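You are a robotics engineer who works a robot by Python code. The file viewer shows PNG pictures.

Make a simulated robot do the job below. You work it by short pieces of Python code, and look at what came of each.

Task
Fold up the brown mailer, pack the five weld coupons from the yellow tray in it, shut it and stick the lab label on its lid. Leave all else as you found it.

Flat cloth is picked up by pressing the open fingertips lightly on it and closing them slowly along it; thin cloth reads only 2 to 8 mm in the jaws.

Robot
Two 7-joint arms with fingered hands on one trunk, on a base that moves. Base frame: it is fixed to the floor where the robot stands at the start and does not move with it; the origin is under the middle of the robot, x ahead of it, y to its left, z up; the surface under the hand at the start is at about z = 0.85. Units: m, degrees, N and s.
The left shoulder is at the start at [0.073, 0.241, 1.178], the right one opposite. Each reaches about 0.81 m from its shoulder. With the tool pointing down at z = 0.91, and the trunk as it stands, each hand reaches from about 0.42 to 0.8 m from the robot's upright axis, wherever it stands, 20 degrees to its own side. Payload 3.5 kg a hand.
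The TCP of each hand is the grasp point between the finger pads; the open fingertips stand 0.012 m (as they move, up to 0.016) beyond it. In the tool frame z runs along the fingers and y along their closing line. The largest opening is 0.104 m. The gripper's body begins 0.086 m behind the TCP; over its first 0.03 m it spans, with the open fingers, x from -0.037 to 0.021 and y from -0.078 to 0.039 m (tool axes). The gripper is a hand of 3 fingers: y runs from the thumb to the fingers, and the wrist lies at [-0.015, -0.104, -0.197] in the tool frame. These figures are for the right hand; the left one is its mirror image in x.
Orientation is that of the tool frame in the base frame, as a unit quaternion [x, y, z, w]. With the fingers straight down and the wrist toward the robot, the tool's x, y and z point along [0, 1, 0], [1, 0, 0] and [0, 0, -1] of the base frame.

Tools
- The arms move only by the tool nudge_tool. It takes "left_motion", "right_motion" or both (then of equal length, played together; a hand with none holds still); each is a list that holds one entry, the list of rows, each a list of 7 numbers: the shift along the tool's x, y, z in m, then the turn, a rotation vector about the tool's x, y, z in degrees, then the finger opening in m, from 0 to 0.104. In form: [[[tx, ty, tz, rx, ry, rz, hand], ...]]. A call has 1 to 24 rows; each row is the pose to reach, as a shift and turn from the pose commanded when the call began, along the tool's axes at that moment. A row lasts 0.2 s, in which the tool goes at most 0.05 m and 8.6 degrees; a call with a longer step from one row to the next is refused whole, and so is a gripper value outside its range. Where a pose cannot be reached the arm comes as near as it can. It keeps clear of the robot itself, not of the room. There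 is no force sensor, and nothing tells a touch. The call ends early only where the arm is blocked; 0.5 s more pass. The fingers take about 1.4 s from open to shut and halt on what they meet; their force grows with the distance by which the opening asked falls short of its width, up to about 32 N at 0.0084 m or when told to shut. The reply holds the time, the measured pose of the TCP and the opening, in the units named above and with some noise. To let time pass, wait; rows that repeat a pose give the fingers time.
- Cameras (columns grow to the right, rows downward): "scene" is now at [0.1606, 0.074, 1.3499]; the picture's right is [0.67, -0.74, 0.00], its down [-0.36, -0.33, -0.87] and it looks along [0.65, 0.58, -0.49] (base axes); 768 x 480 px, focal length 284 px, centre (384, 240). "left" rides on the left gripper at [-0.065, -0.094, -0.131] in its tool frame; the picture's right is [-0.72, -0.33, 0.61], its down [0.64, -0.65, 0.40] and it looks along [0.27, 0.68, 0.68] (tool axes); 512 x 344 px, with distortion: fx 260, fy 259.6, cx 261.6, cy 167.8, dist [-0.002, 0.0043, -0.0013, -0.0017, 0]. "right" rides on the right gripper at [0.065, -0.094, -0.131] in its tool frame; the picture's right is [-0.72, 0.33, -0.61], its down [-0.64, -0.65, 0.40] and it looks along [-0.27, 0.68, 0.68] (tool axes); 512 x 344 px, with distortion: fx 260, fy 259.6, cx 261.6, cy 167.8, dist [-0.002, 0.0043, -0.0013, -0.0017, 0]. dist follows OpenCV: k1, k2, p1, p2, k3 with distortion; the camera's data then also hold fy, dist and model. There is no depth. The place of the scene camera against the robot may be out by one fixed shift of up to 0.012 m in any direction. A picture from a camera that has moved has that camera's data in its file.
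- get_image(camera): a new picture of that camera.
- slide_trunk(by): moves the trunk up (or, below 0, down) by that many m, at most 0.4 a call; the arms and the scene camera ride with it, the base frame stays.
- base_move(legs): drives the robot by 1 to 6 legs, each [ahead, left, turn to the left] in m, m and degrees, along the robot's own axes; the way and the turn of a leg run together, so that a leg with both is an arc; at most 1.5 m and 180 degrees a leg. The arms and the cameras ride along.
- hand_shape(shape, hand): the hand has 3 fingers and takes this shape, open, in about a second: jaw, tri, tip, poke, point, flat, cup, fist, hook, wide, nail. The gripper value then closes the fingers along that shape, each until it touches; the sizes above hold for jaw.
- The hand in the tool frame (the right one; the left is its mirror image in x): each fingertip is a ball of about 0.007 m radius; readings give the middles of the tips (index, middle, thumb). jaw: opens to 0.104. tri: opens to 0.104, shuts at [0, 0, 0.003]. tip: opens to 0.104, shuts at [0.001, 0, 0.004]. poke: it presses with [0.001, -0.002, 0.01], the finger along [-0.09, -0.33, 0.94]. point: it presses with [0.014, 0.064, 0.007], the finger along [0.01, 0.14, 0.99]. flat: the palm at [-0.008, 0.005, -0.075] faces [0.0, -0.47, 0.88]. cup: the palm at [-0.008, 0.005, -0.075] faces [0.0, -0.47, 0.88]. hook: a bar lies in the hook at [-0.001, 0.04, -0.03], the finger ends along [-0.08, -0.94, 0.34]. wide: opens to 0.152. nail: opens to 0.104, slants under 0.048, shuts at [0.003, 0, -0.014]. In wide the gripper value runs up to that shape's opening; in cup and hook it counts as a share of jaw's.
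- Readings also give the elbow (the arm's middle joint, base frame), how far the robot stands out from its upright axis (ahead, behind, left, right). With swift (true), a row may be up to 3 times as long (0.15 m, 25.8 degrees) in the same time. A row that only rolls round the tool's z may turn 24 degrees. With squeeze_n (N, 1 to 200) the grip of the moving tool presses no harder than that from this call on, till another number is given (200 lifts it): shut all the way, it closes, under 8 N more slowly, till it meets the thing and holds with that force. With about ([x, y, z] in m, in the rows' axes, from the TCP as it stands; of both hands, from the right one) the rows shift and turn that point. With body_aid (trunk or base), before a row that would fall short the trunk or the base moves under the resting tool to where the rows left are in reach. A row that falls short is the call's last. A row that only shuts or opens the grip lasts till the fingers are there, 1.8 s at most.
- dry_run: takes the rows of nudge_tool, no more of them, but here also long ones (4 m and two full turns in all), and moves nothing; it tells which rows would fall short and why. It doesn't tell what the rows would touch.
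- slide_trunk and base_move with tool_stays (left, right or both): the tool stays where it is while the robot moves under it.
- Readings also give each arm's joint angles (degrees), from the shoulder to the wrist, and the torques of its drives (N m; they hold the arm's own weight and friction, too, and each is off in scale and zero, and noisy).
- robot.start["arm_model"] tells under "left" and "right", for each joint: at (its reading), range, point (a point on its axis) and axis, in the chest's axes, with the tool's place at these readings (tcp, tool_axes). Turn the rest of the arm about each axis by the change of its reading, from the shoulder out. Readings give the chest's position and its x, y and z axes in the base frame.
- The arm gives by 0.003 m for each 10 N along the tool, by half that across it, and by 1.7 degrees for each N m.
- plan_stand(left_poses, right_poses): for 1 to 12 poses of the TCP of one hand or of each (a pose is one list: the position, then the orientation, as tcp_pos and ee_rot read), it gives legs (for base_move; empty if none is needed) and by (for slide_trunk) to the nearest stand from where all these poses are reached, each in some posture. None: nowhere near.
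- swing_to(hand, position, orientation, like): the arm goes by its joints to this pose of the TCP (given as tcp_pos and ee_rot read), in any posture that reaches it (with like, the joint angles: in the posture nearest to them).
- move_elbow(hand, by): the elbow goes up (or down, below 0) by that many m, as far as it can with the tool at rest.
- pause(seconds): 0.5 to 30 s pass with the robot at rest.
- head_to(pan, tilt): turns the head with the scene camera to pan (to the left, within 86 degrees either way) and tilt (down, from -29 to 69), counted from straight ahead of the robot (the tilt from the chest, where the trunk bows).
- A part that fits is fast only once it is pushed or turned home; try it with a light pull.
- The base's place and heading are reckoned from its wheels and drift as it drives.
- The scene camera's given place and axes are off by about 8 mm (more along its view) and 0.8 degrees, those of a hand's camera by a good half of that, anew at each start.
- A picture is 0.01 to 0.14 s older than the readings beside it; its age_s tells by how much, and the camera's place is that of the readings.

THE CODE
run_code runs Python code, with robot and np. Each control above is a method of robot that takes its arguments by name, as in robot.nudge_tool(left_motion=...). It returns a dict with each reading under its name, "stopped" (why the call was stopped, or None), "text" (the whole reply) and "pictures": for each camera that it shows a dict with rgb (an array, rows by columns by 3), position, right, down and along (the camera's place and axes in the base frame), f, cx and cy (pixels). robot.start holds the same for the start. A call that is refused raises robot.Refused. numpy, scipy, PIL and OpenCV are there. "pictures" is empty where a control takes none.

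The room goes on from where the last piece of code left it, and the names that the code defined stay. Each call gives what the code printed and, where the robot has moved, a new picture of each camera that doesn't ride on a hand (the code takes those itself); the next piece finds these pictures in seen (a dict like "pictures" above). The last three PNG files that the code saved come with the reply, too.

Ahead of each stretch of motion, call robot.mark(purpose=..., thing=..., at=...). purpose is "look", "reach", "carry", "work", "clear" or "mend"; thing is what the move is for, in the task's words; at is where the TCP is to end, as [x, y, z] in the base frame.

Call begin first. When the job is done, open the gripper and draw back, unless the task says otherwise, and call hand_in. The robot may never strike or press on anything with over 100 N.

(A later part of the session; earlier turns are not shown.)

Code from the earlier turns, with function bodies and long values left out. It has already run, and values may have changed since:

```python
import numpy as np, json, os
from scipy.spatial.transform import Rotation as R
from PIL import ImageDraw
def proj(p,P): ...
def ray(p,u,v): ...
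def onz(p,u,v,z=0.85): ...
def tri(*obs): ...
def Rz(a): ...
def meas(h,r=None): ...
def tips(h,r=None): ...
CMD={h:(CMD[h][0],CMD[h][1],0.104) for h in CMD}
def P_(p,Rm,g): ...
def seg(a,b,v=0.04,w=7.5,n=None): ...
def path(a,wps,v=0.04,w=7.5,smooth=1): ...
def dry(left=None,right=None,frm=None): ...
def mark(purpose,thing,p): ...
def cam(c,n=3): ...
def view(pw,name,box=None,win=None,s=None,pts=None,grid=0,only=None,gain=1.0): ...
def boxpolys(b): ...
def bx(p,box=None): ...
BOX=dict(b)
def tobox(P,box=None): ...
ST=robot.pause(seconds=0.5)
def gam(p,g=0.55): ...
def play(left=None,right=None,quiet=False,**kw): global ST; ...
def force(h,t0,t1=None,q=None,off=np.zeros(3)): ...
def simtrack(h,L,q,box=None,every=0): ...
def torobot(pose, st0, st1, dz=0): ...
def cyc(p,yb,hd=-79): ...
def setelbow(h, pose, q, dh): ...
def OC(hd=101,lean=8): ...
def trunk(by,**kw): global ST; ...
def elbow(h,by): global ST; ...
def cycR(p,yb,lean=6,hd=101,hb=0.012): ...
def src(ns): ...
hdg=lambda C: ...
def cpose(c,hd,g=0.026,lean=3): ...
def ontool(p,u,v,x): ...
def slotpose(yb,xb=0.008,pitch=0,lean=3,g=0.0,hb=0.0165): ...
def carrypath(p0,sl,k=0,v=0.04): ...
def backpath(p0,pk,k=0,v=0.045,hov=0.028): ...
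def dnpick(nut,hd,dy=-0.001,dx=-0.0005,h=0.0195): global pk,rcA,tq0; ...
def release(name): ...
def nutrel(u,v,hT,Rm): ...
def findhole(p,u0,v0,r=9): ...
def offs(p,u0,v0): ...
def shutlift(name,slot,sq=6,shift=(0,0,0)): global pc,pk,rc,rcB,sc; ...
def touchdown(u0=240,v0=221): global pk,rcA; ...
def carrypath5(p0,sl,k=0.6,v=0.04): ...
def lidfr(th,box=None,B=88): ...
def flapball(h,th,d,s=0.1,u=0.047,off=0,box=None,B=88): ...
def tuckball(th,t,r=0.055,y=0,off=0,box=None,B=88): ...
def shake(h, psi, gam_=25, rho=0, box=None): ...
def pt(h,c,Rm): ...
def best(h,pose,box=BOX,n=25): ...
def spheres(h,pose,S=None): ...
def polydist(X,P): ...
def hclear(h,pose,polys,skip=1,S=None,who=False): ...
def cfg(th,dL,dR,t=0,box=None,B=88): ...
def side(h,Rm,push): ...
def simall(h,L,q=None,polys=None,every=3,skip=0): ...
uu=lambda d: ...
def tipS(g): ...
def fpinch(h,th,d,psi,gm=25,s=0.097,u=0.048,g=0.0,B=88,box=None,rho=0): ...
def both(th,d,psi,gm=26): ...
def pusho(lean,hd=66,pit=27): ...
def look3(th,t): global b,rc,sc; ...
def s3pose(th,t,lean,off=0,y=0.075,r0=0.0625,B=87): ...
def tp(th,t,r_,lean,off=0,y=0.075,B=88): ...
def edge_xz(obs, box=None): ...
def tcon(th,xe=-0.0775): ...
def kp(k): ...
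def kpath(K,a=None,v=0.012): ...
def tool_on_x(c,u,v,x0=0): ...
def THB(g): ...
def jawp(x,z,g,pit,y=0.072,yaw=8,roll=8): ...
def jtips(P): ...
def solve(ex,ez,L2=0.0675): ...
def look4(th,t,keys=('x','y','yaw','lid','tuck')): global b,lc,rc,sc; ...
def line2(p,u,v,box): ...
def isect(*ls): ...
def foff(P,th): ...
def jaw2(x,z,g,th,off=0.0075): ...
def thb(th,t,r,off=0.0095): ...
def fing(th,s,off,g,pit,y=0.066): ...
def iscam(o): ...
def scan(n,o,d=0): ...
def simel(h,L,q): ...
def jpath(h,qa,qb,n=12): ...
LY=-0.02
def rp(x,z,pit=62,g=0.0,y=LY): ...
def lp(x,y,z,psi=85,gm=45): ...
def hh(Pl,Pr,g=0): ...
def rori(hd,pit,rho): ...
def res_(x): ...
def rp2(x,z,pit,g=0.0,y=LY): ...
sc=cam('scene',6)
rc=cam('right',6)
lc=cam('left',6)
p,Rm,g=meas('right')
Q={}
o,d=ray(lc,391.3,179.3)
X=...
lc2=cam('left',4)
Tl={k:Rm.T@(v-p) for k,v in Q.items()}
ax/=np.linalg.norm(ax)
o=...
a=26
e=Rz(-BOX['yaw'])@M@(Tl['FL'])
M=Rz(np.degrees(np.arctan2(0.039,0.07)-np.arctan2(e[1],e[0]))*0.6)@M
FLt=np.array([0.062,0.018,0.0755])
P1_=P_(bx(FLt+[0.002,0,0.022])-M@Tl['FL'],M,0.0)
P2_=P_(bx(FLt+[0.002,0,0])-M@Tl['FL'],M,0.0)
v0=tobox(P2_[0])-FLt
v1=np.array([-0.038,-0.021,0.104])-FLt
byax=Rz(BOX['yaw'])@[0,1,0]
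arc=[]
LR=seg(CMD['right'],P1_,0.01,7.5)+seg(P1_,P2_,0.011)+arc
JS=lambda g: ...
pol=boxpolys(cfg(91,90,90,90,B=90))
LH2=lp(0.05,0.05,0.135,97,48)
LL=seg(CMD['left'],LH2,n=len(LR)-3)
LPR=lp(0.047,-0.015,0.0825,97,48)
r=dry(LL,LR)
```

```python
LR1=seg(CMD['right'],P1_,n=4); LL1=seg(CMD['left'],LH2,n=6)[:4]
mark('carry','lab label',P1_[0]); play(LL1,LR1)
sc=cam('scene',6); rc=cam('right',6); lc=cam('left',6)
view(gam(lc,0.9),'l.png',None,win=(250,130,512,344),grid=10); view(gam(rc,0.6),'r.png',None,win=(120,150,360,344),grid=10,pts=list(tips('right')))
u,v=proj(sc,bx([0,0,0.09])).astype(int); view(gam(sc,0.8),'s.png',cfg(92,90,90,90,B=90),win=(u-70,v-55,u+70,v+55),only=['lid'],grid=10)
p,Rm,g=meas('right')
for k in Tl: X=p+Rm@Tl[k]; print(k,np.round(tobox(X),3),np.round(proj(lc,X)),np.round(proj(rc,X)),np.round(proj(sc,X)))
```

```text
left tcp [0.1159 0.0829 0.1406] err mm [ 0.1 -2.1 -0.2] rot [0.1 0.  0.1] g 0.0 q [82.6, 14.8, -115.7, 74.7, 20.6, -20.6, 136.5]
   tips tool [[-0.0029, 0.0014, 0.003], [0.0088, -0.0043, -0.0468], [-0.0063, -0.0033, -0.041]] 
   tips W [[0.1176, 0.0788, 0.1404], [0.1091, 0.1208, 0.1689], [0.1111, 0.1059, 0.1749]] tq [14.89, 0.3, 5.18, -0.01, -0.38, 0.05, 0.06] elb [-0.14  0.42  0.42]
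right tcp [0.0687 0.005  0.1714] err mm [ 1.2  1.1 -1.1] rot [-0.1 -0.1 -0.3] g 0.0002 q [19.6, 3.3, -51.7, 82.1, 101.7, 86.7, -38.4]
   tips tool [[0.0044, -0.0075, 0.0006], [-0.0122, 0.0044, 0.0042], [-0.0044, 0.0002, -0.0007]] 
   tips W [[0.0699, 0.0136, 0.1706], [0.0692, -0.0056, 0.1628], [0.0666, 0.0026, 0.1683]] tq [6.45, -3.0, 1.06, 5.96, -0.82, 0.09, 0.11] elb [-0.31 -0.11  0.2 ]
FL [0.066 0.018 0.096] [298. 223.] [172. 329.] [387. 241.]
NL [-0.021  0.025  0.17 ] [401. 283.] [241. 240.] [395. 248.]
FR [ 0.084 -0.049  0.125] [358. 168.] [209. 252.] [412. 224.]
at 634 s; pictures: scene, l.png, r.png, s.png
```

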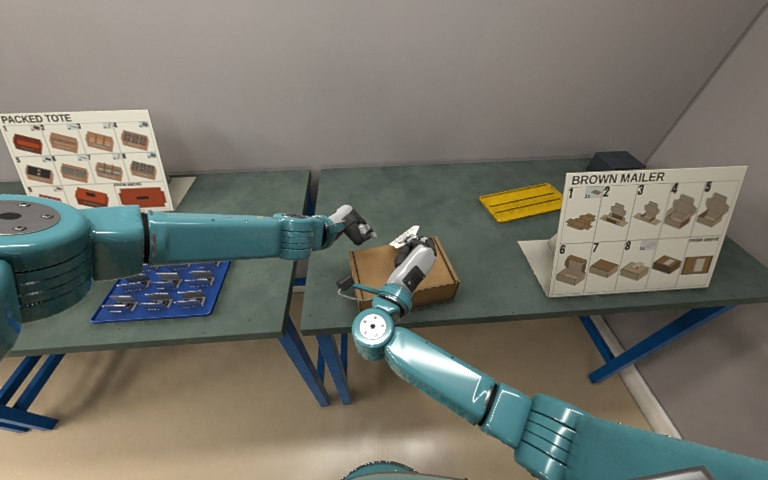

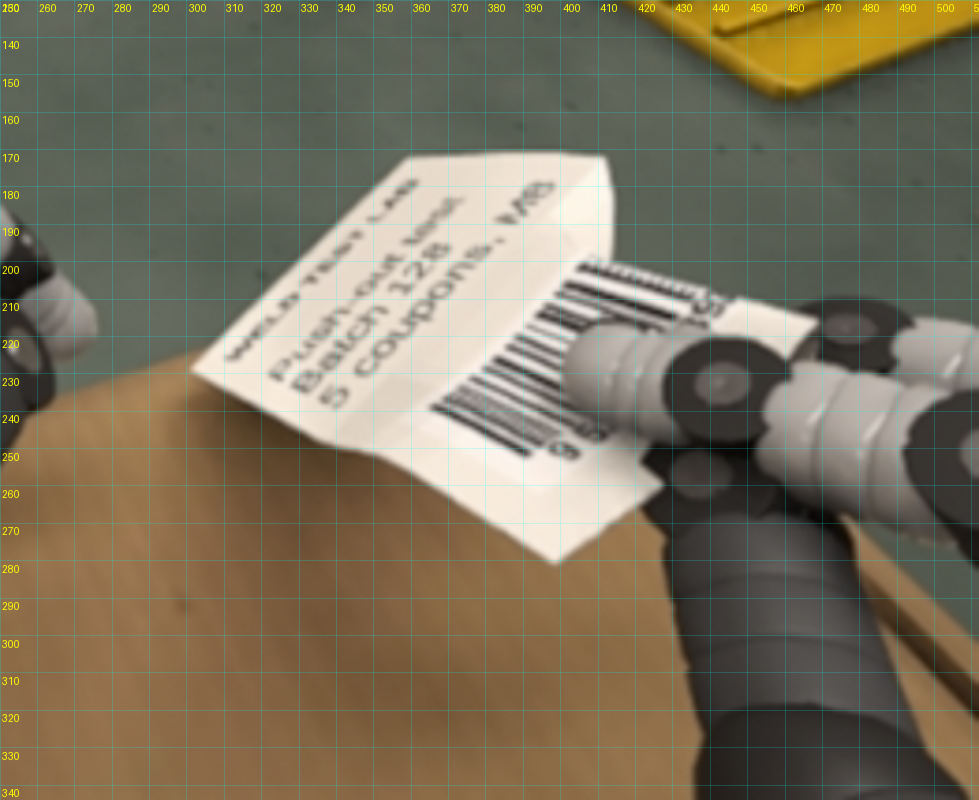

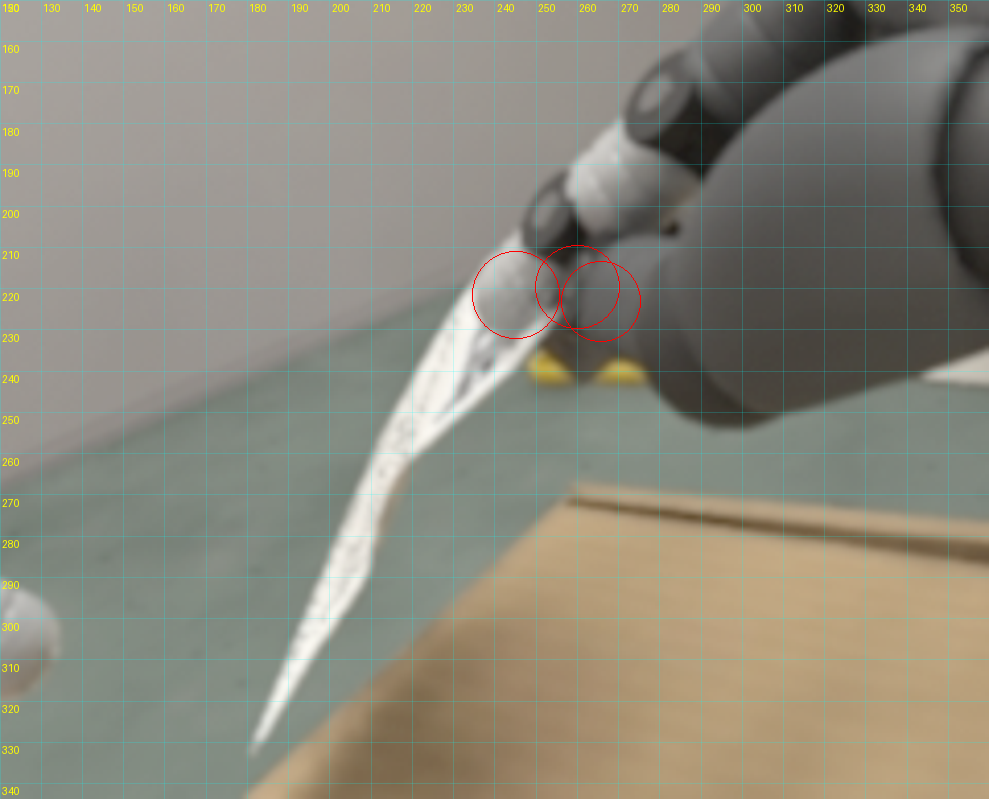

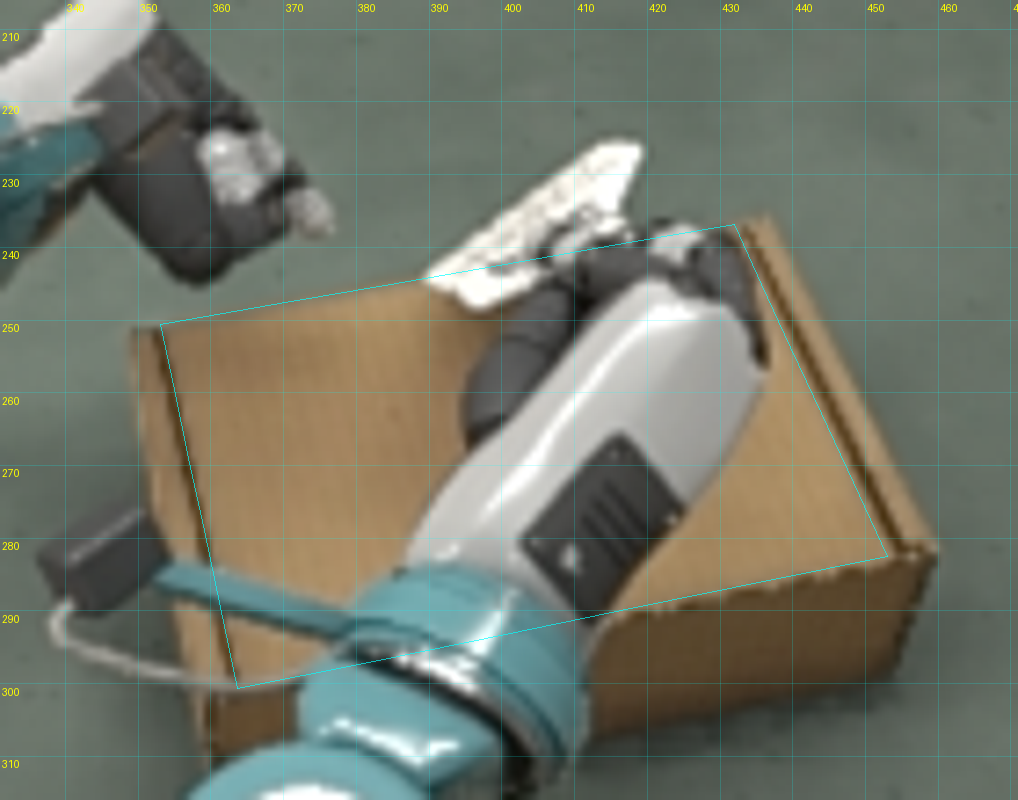

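```python
X,e=tri((lc,301,228.5),(rc,180.5,333.5),(sc,389,244)); print(np.round(tobox(X),4),e)
X2,e=tri((lc,359,172),(rc,212,254)); print(np.round(tobox(X2),4),e)
c=CMD['right']; d=bx([0.062,0.0175,0.0755])-X; print('shift',np.round(d,4))
P2_=(c[0]+d,c[1],0.0); M=c[1]; FLt=np.array([0.062,0.0175,0.0755])
v0=tobox(p+d)-FLt; v1=np.array([-0.037,-0.0215,0.104])-FLt; print(np.linalg.norm(v0),np.linalg.norm(v1)); arc=[]
for s in(0.2,0.4,0.6,0.8,1.0):
    v=v0+(v1-v0)*s; v*=(np.linalg.norm(v0)*(1-s)+np.linalg.norm(v1)*s)/np.linalg.norm(v)
    arc.append(P_(bx(FLt+v)+(c[0]-p),R.from_rotvec(np.radians(-6*s)*byax).as_matrix()@M,0.0))
LR=seg(c,P2_,0.01)+arc; LL=seg(CMD['left'],LH2,n=len(LR))
if np.linalg.norm(d)<0.03:
    mark('carry','lab label',arc[-1][0]); play(LL,LR)
    sc=cam('scene',6); rc=cam('right',6); lc=cam('left',6)
    TGT=np.array([bx([x,y,0.075]) for x,y in((0.062,0.0175),(0.062,-0.0585),(-0.056,-0.0585),(-0.056,0.0175))])
    def ov(c_,name,win,g_=0.8):
        im=view(gam(c_,g_),None,cfg(92,90,90,90,B=90),win=win,only=['lid'],grid=10); s=im.size[0]/(win[2]-win[0]); dr=ImageDraw.Draw(im)
        uv=(proj(c_,TGT)-win[:2])*s; dr.line([tuple(x) for x in np.r_[uv,uv[:1]]],fill='red'); im.save(name)
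    ov(lc,'l.png',(230,130,512,344)); ov(rc,'r.png',(120,130,380,344),0.6); ov(sc,'s.png',(u-70,v_-55,u+70,v_+55) if 0 else (335,205,470,315))
```

```text
[0.063  0.015  0.0898] [0.0012, 0.0009, 0.0011]
[ 0.0812 -0.0495  0.1223] [0.0006, 0.0006]
shift [-0.0013  0.0024 -0.0143]
0.11044302647520553 0.11015557180642294
left tcp [0.1188 0.0747 0.1371] err mm [ 1.5 -2.1  1.2] rot [-0.1 -0.1 -0.1] g 0.0 q [83.9, 12.0, -119.1, 70.2, 23.5, -14.5, 134.1]
   tips tool [[-0.0029, 0.0014, 0.003], [0.0088, -0.0043, -0.0468], [-0.0063, -0.0033, -0.041]] 
   tips W [[0.1202, 0.0705, 0.1368], [0.1147, 0.1126, 0.1659], [0.1156, 0.0975, 0.1717]] tq [15.05, 0.93, 5.16, -0.41, -0.29, 0.16, 0.03] elb [-0.13  0.41  0.42]
right tcp [ 0.0391 -0.0085  0.1052] err mm [1.1 0.4 0.1] rot [ 0.1  0.1 -0.1] g 0.0002 q [16.8, 2.8, -55.2, 67.0, 95.5, 89.3, -17.3]
   tips tool [[0.0044, -0.0075, 0.0006], [-0.0123, 0.0067, 0.003], [-0.0046, 0.002, -0.0011]] 
   tips W [[0.0403, 0.0001, 0.1047], [0.0394, -0.0209, 0.098], [0.037, -0.0125, 0.1027]] tq [5.07, -1.85, 0.31, 6.07, -0.68, 0.28, 0.04] elb [-0.33 -0.11  0.19]
at 636 s; pictures: scene, l.png, r.png, s.png
```

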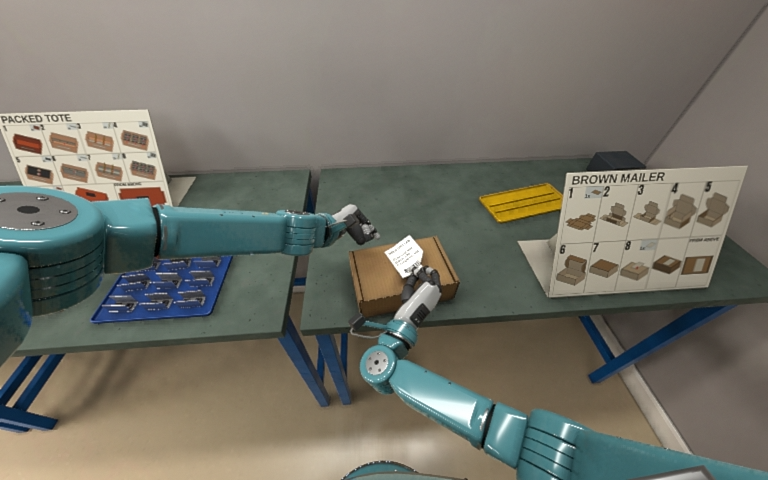

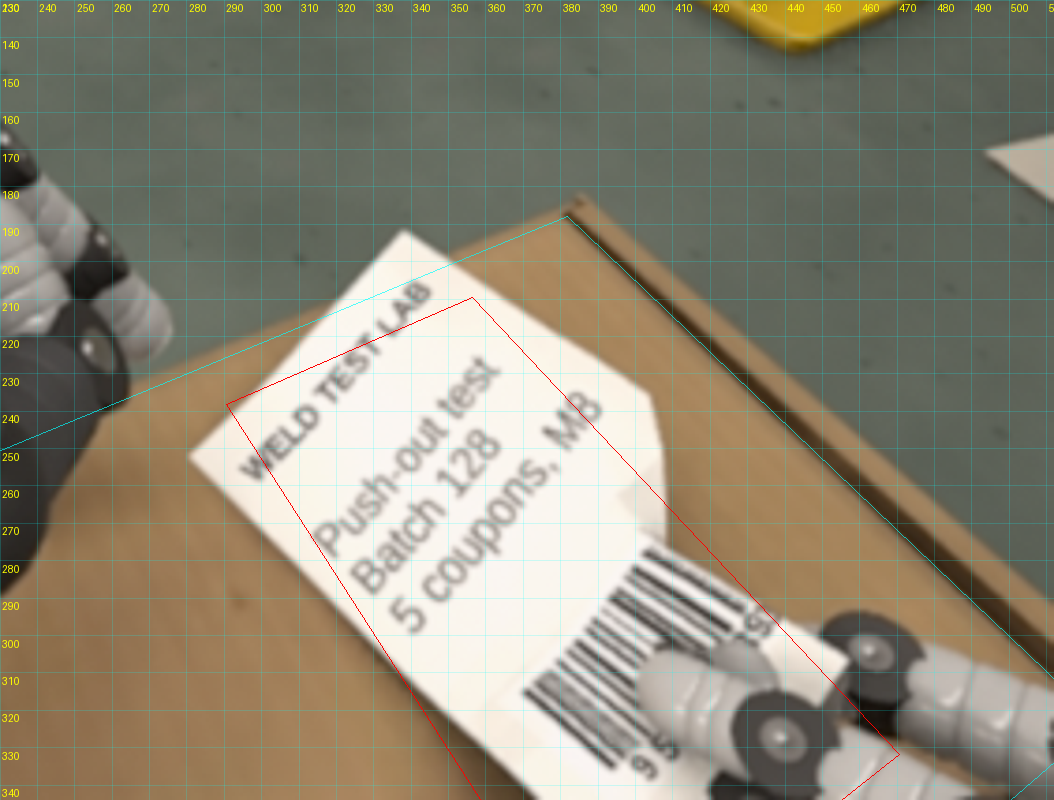

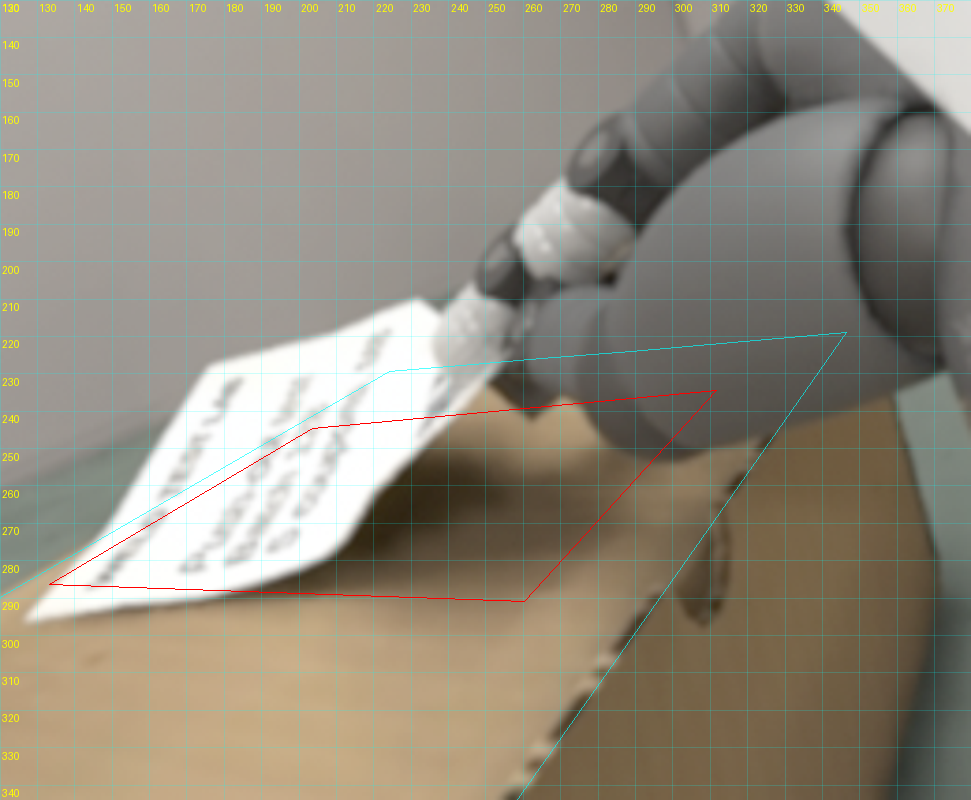

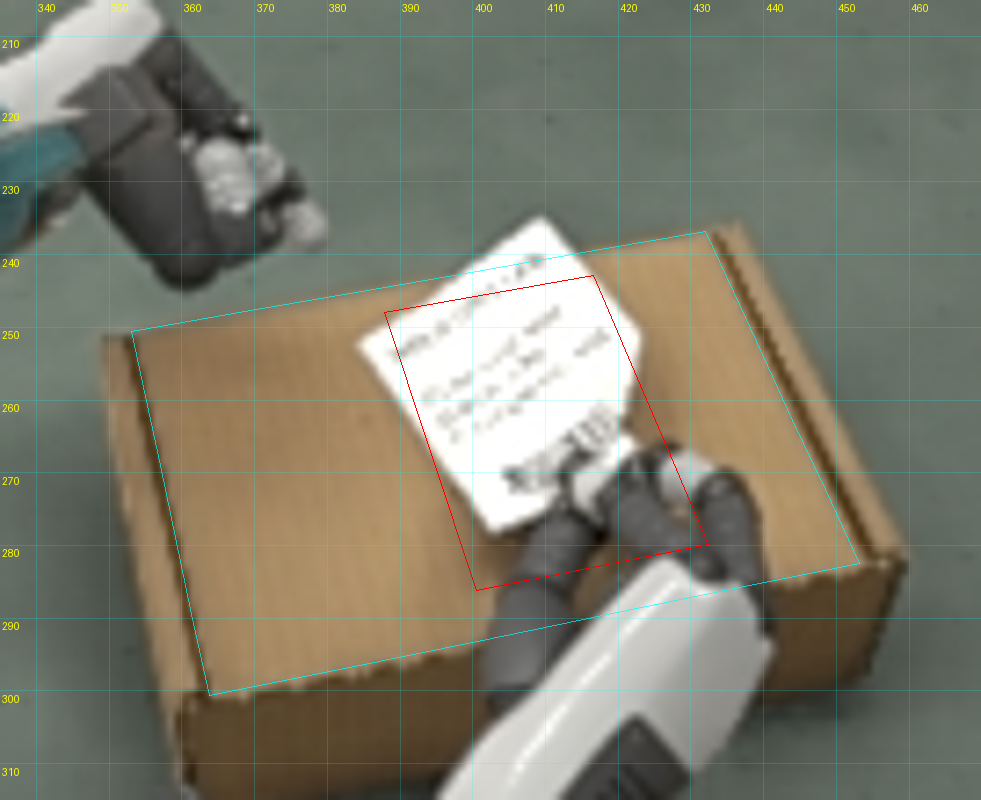

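```python
def t3(*o):
    X,e=tri(*o); return np.round(tobox(X),4),e
print('FL',t3((lc,280.3,252),(rc,126.3,296.5),(sc,383.8,252.3)))
print('FR',t3((lc,338,191),(rc,175.7,227.5),(sc,409.5,234.6)))
print('MR',t3((lc,404,235),(rc,232,209.5),(sc,423.3,251)))
print('NL',t3((rc,246,235),(sc,402.3,278.8)))
print('left edge on lid',[np.round(tobox(onz(lc,u,v,0.0755)),4) for u,v in((280.3,252),(310,281),(335,306))],[np.round(tobox(onz(rc,u,v,0.0755)),4) for u,v in((126.3,296.5),(160,292),(180,289.3))])
print('lid back edge',[np.round(tobox(onz(lc,u,v,0.0757)),4) for u,v in((266,232.5),(305,215),(380,186))])
print(tobox(tips('right')))
```

```text
FL (array([0.0531, 0.0304, 0.0736]), [0.0023, 0.002, 0.0013])
FR (array([ 0.0731, -0.04  ,  0.0999]), [0.0021, 0.0014, 0.0011])
MR (array([ 0.0106, -0.0547,  0.1041]), [0.0021, 0.0015, 0.0017])
NL (array([-0.0562,  0.0154,  0.1043]), [0.0006, 0.0006])
left edge on lid [array([0.0538, 0.0326, 0.0755]), array([0.0221, 0.0235, 0.0755]), array([-0.0014,  0.0172,  0.0755])] [array([0.0487, 0.0303, 0.0755]), array([0.0204, 0.0234, 0.0755]), array([0.005 , 0.0195, 0.0755])]
lid back edge [array([0.0762, 0.035 , 0.0757]), array([ 0.0777, -0.0079,  0.0757]), array([ 0.0759, -0.1035,  0.0757])]
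[[-0.03502444 -0.01372266  0.10470356]
 [-0.03837768 -0.03445592  0.09798214]
 [-0.03976804 -0.02588069  0.10274893]]
at 636 s; pictures: none, as the robot has not moved
```

```python
c=CMD['right']; piv=bx([0.03,0.025,0.075])
def turn(a,d): 
    M=Rz(a); return (piv+M@(c[0]-piv)+Rz(BOX['yaw'])@np.array(d),M@c[1],0.0)
LR=[turn(-3,[0.001,0,0.004]),turn(-7,[0.003,-0.001,0.006]),turn(-11,[0.004,-0.002,0.005]),turn(-13.5,[0.005,-0.002,0.001])]
print(np.round(tobox(LR[-1][0]),4),'wrist',np.round(LR[-1][0]+LR[-1][1]@[-0.015,-0.104,-0.197],3),'cam',np.round(LR[-1][0]+LR[-1][1]@[0.065,-0.094,-0.131],3))
print([hh(CMD['left'],r_) for r_ in LR],[hh(lp(0.045,-0.012,0.0825,ps,gm),LR[-1]) for ps,gm in((97,48),(100,52),(105,50))],hclear('right',LR[-1],pol,0,JS(0.02),True))
print(simel('right',LR,np.array(ST['right_joint angles']))[1]); e=LR[-1]; r=dry(right=LR+[(e[0]+e[1]@[0,0,-0.03]+[0,0,0.005],e[1],0.02),(e[0]+[-0.08,0,0.03],e[1],0.03)])
```

```text
[-0.0425 -0.0071  0.1061] wrist [-0.14   0.146  0.084] cam [-0.052  0.154  0.14 ]
[0.095, 0.0927, 0.0867, 0.0843] [0.0277, 0.0398, 0.0461] (0.0048, 'F', 7)
{'ely': np.float64(-0.097), 'bd': np.float64(0.295), 'e': np.float64(0.0), 'q4': (49, 65), 'el_end': array([-0.31, -0.04,  0.21]), 'q': array([ 22, -10, -51,  49,  95, 100, -15])}
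every row is in reach
right fingertips at the last pose, as now bent (base frame): [[0.115, 0.574, 0.985], [0.119, 0.553, 0.978], [0.114, 0.56, 0.983]]
at 636 s; pictures: scene
```

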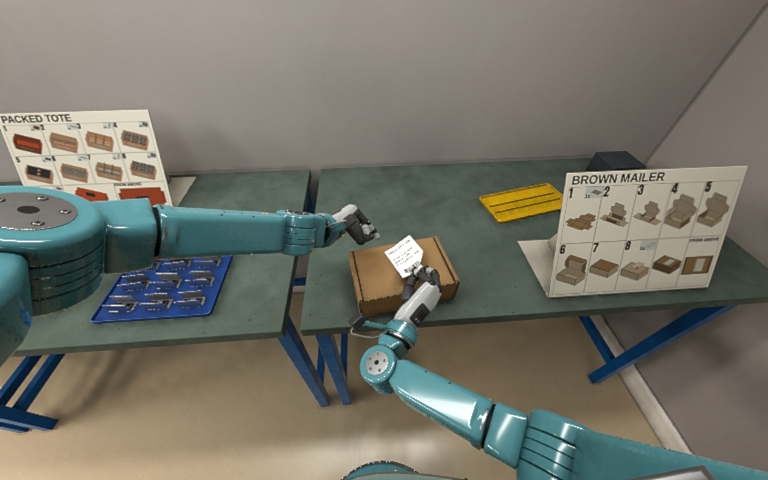

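```python
mark('carry','lab label',LR[-1][0]); play(right=LR)
sc=cam('scene',6); rc=cam('right',6); lc=cam('left',6)
ov(lc,'l.png',(230,130,512,344)); ov(rc,'r.png',(100,130,380,344),0.6); ov(sc,'s.png',(335,205,470,315))
```

```text
right tcp [0.0338 0.0058 0.1061] err mm [ 1.7  0.1 -0. ] rot [ 0.  -0.  -0.1] g 0.0002 q [32.8, -5.7, -77.1, 48.2, 123.2, 112.5, -10.0]
   tips tool [[0.0054, -0.0075, -0.0009], [-0.0123, 0.0067, 0.003], [-0.0029, 0.0027, -0.0007]] 
   tips W [[0.036, 0.0148, 0.1068], [0.0312, -0.0063, 0.0989], [0.0317, 0.0025, 0.1053]] tq [7.24, -3.89, 1.38, 3.94, -0.57, 0.47, 0.1] elb [-0.27 -0.06  0.22]
at 638 s; pictures: scene, l.png, r.png, s.png
```

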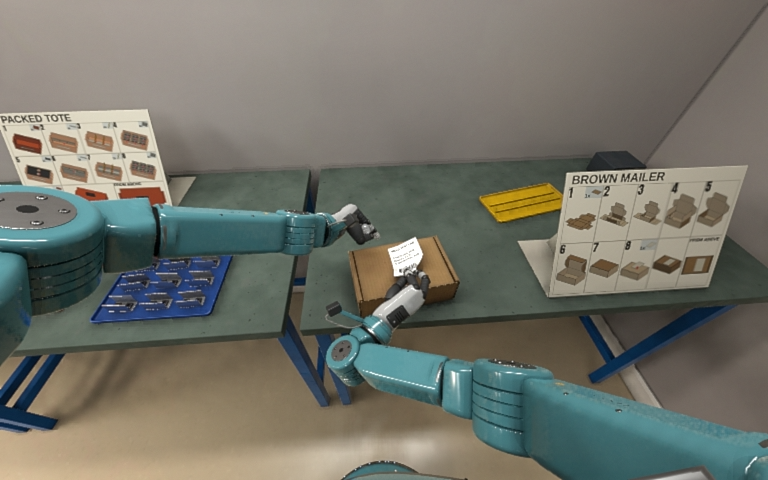

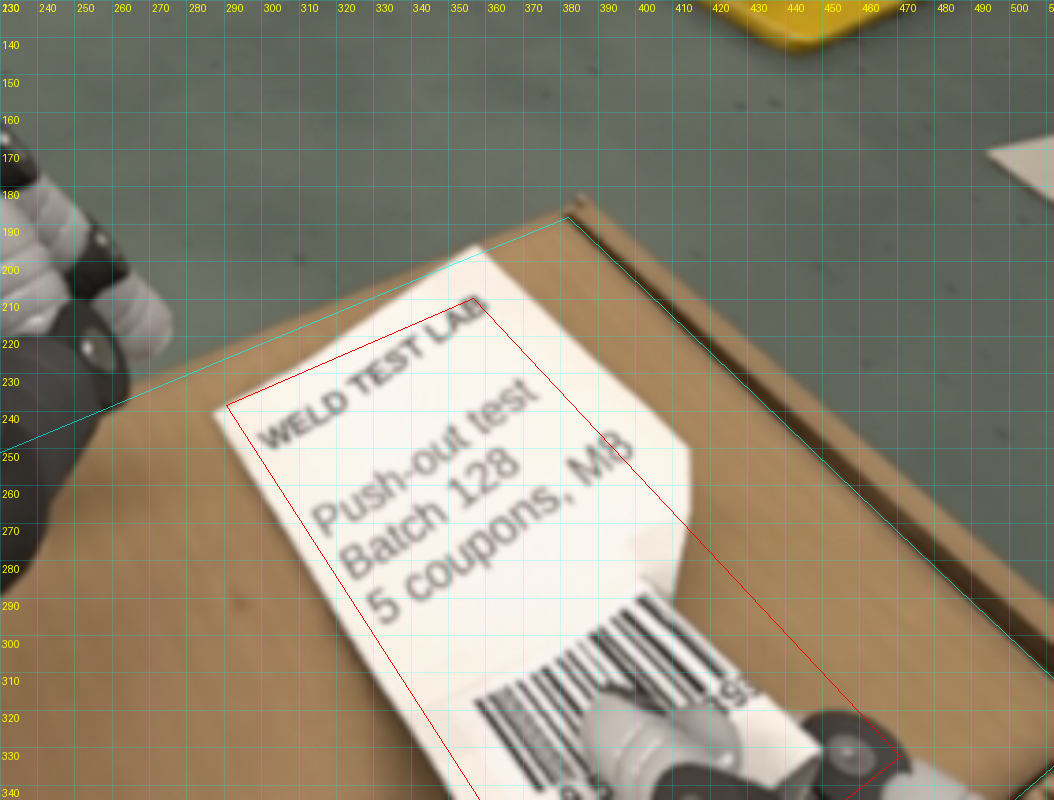

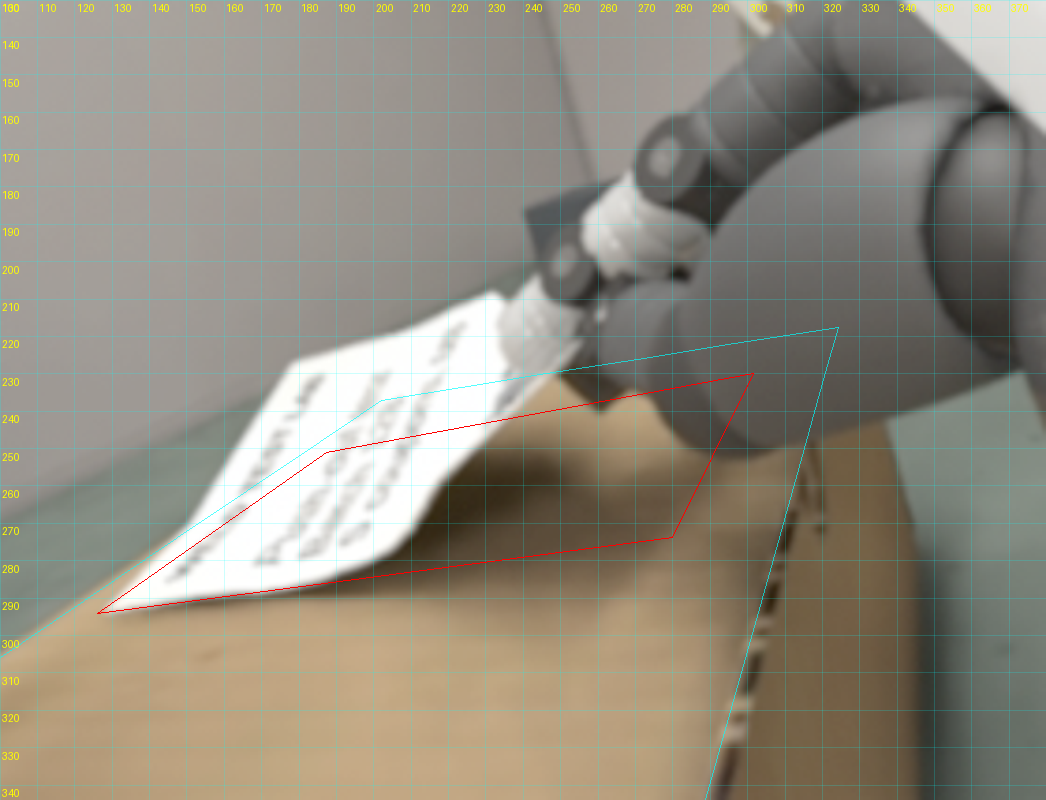

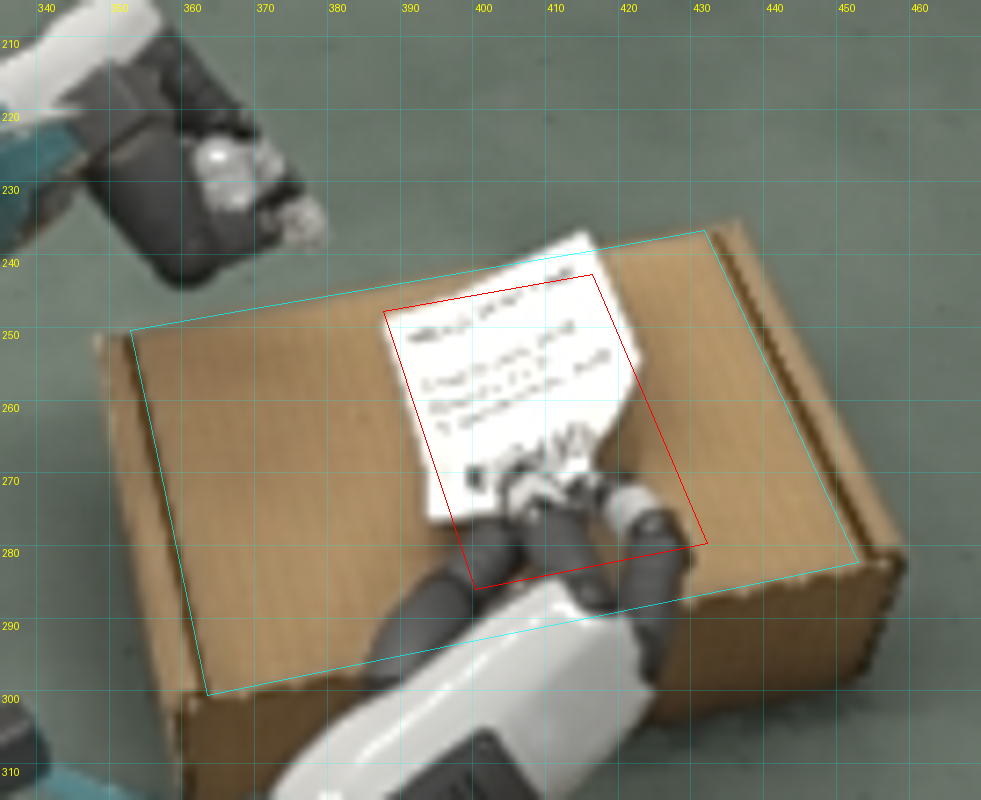

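```python
PS,GM=100,50
def lidz(x): return 0.0757-(0.0745-x)*np.tan(np.radians(1.5))
def lq(x,y,dz,ps=None,gm=None): return lp(x,y,lidz(x)+0.008+dz,ps or PS,gm or GM)
LL=path(CMD['left'],[lq(0.045,0.008,0.028),lq(0.045,0.0,0.008),lq(0.045,0.0,-0.007)],0.015,7,smooth=1)
print([hh(l,CMD['right']) for l in LL],hclear('left',LL[-1],pol,2,None,True)); simall('left',LL,every=0); r=dry(left=LL)
if 'every row' in r['text']:
    tqL0=np.array(ST['left_joint torques']); mark('work','lab label',LL[-1][0]); play(left=LL); print(force('left',tqL0),tobox(tips('left')[0]))
    sc=cam('scene',6); rc=cam('right',6); lc=cam('left',6)
    ov(lc,'l.png',(200,100,512,344)); ov(rc,'r.png',(100,130,380,344),0.6); ov(sc,'s.png',(335,205,470,315))
```

```text
[0.0774, 0.0708, 0.0649, 0.0593, 0.0512, 0.0421, 0.0318] (0.0161, 'lid', 6)
left 7 {'cl': (9,), 'bd': np.float64(0.333), 'mg': 20, 'e': np.float64(0.0), 'dq': 4}
every row is in reach
left fingertips at the last pose, as now bent (base frame): [[0.264, 0.641, 0.926], [0.246, 0.677, 0.957], [0.252, 0.663, 0.962]]
left tcp [0.1211 0.0228 0.0824] err mm [ 2.7 -3.7  5.5] rot [-0.4 -0.  -0. ] g 0.0 q [77.0, -3.2, -125.6, 47.4, 30.2, -5.5, 130.6]
   tips tool [[-0.0034, -0.0037, 0.0012], [0.0088, -0.0043, -0.0468], [-0.0063, -0.0033, -0.041]] 
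   tips W [[0.1172, 0.0197, 0.0837], [0.1189, 0.0601, 0.1123], [0.1191, 0.0448, 0.1177]] tq [6.86, 1.41, -1.04, -0.61, -0.52, -0.81, -0.53] elb [-0.14  0.33  0.38]
(array([  4.6,  -2.8, -19.3]), array([-0.5,  0.4,  1.2,  0.3, -0. , -0.5,  0.1])) [ 0.04362822 -0.00322686  0.08368766]
at 640 s; pictures: scene, l.png, r.png, s.png
```

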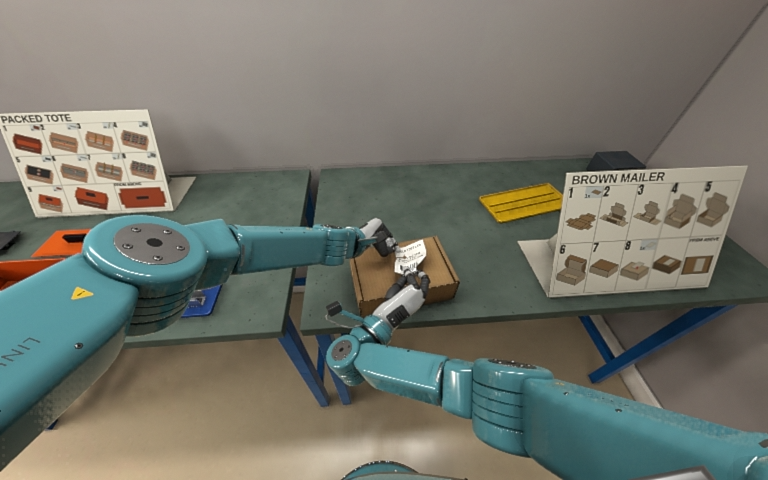

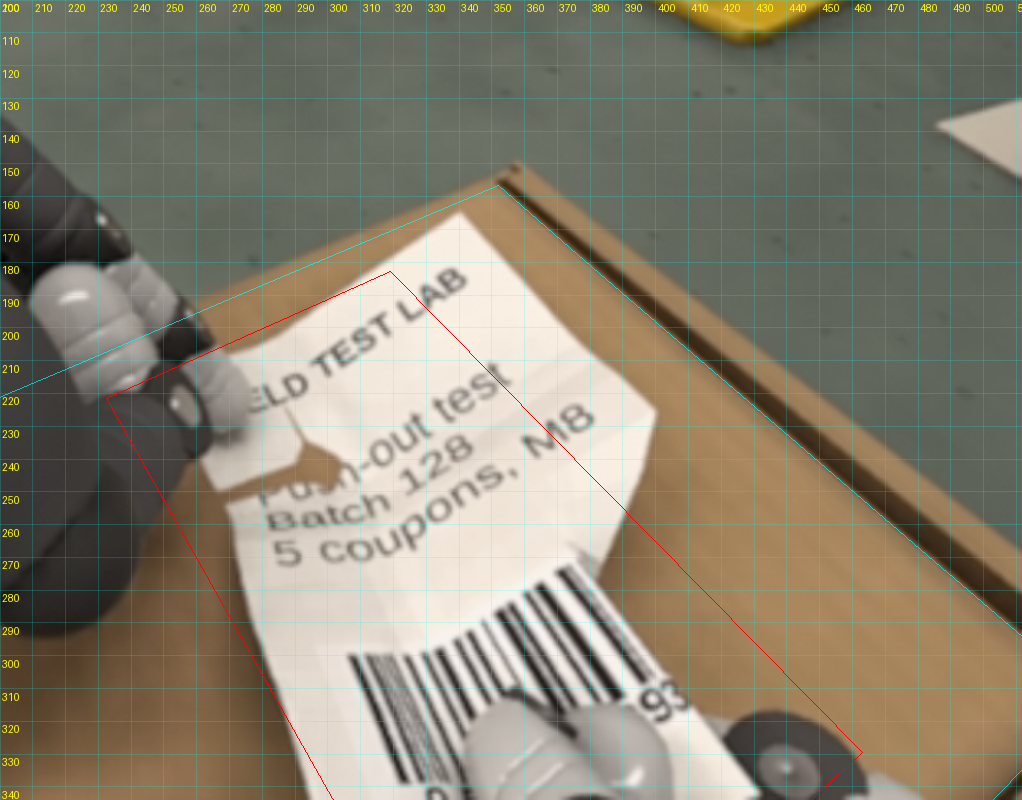

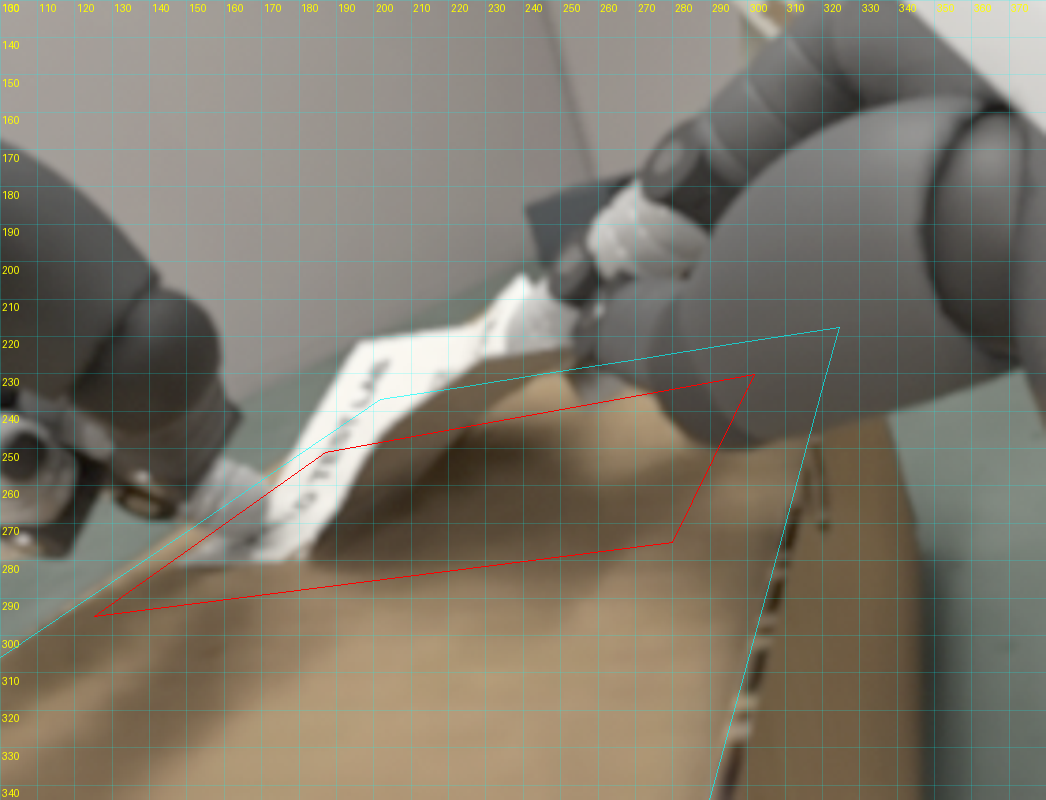

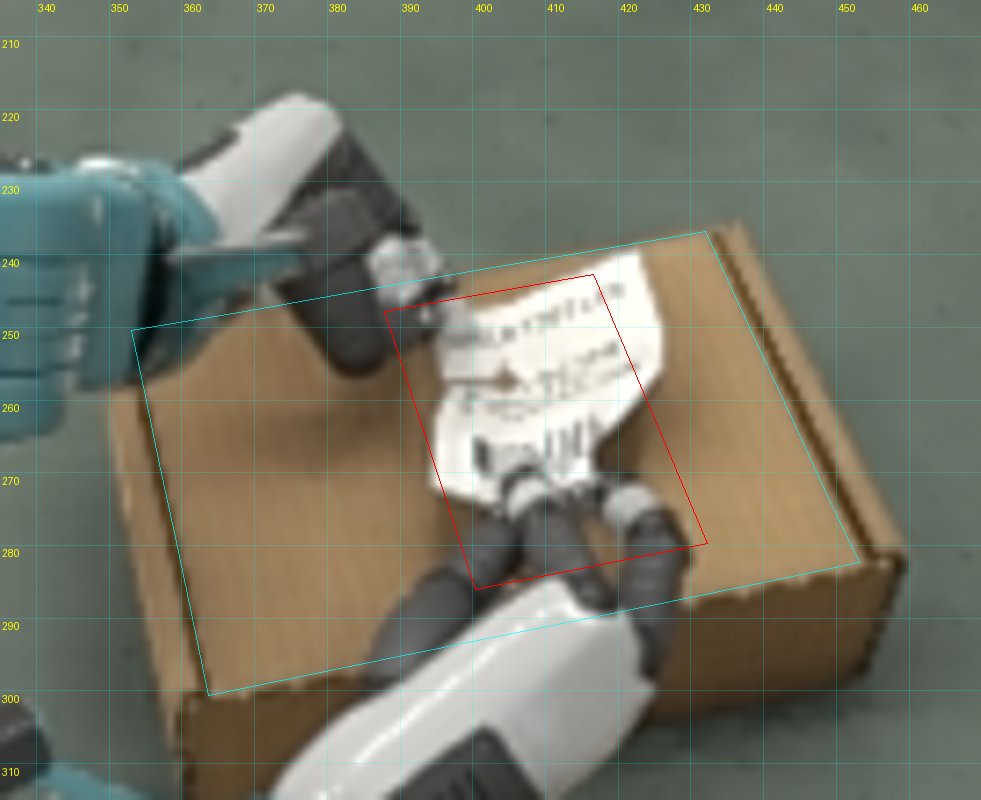

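```python
print('FR',t3((lc,340,164.5),(rc,196,221),(sc,422.7,239.3)))
print('MR',t3((lc,400,225),(rc,239.5,203),(sc,426,256)))
print('far edge on lid',[np.round(tobox(onz(lc,u,v,0.076)),4) for u,v in((270,208),(283,203.5),(300,192))])
print('left edge on lid',[np.round(tobox(onz(lc,u,v,0.076)),4) for u,v in((261,239.5),(266,250),(269,254.5))],[np.round(tobox(onz(rc,u,v,0.076)),4) for u,v in((143,281.5),(160,280.5),(176,280),(183,280))])
view(gam(lc,1.1),'l.png',None,win=(235,180,345,290),grid=10); view(gam(rc,0.7),'r.png',None,win=(125,215,235,300),grid=10)
print(ST['right_fingertips'])
```

```text
FR (array([ 0.0502, -0.0669,  0.1001]), [0.0031, 0.0017, 0.0016])
MR (array([-0.0085, -0.0543,  0.1087]), [0.0027, 0.0017, 0.0021])
far edge on lid [array([ 0.0589, -0.0109,  0.076 ]), array([ 0.0578, -0.0214,  0.076 ]), array([ 0.0609, -0.0388,  0.076 ])]
left edge on lid [array([0.0396, 0.0072, 0.076 ]), array([0.0315, 0.0081, 0.076 ]), array([0.0279, 0.0079, 0.076 ])] [array([0.0608, 0.0012, 0.076 ]), array([0.0419, 0.0038, 0.076 ]), array([0.025 , 0.0068, 0.076 ]), array([0.0178, 0.0084, 0.076 ])]
[[0.0038, -0.0064, 0.0014], [-0.012, 0.005, 0.0039], [-0.0026, 0.0027, -0.0013]]
at 640 s; pictures: l.png, r.png
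```

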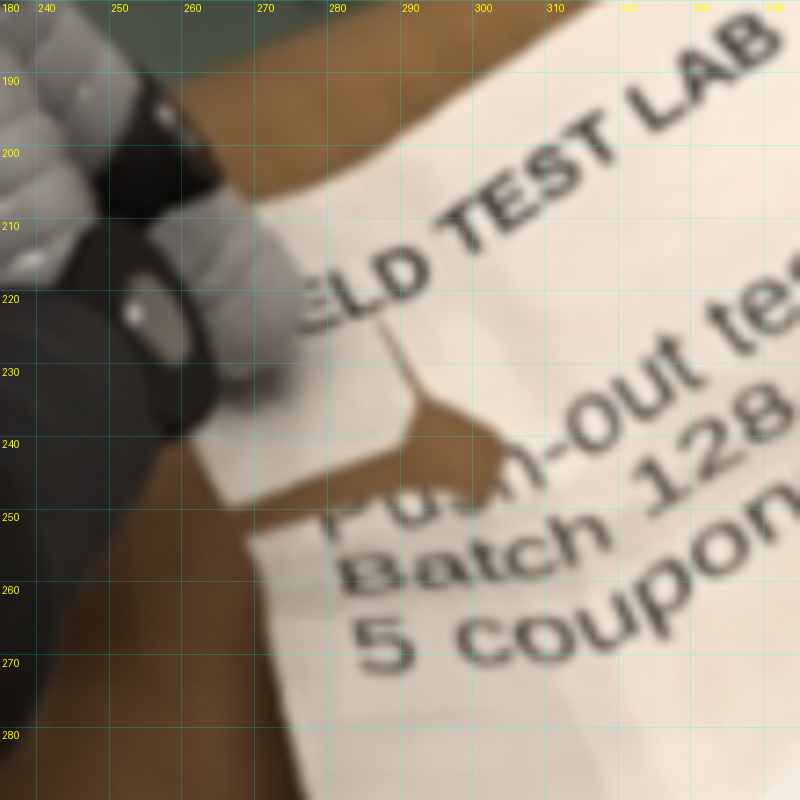

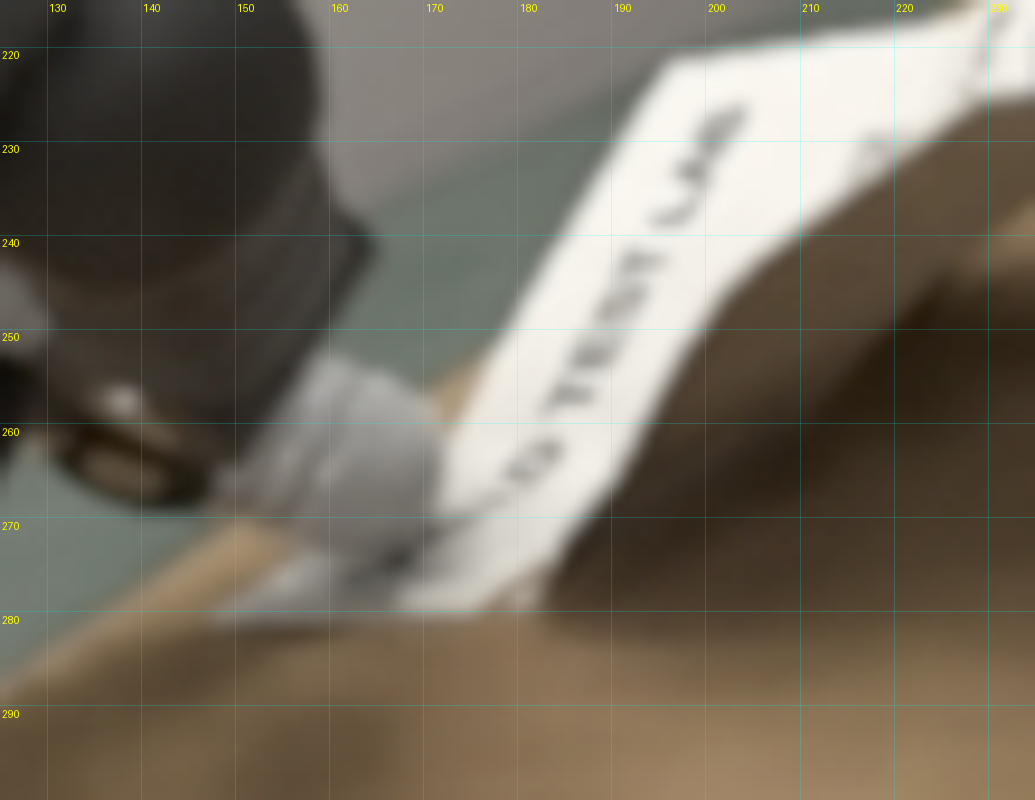

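```python
LL=[lq(0.045,0.0,0.006),lq(0.045,0.002,0.02),lq(0.045,0.004,0.03)]
mark('work','lab label',LL[-1][0]); play(left=LL)
sc=cam('scene',6); rc=cam('right',6); lc=cam('left',6)
ov(lc,'l.png',(200,130,480,344)); ov(rc,'r.png',(100,130,380,344),0.6); ov(sc,'s.png',(335,205,470,315))
```

```text
left tcp [0.1188 0.0283 0.1147] err mm [ 0.9 -2.2  0.8] rot [0.1 0.1 0. ] g 0.0 q [81.1, 1.4, -121.8, 57.2, 36.8, -10.8, 122.1]
   tips tool [[-0.0016, -0.0012, 0.0031], [0.0088, -0.0043, -0.0468], [-0.0063, -0.0033, -0.041]] 
   tips W [[0.1174, 0.0252, 0.1133], [0.1166, 0.0652, 0.145], [0.1168, 0.0499, 0.1502]] tq [14.76, -0.21, 4.11, -0.93, -0.24, 0.36, 0.05] elb [-0.13  0.35  0.4 ]
at 641 s; pictures: scene, l.png, r.png, s.png
```

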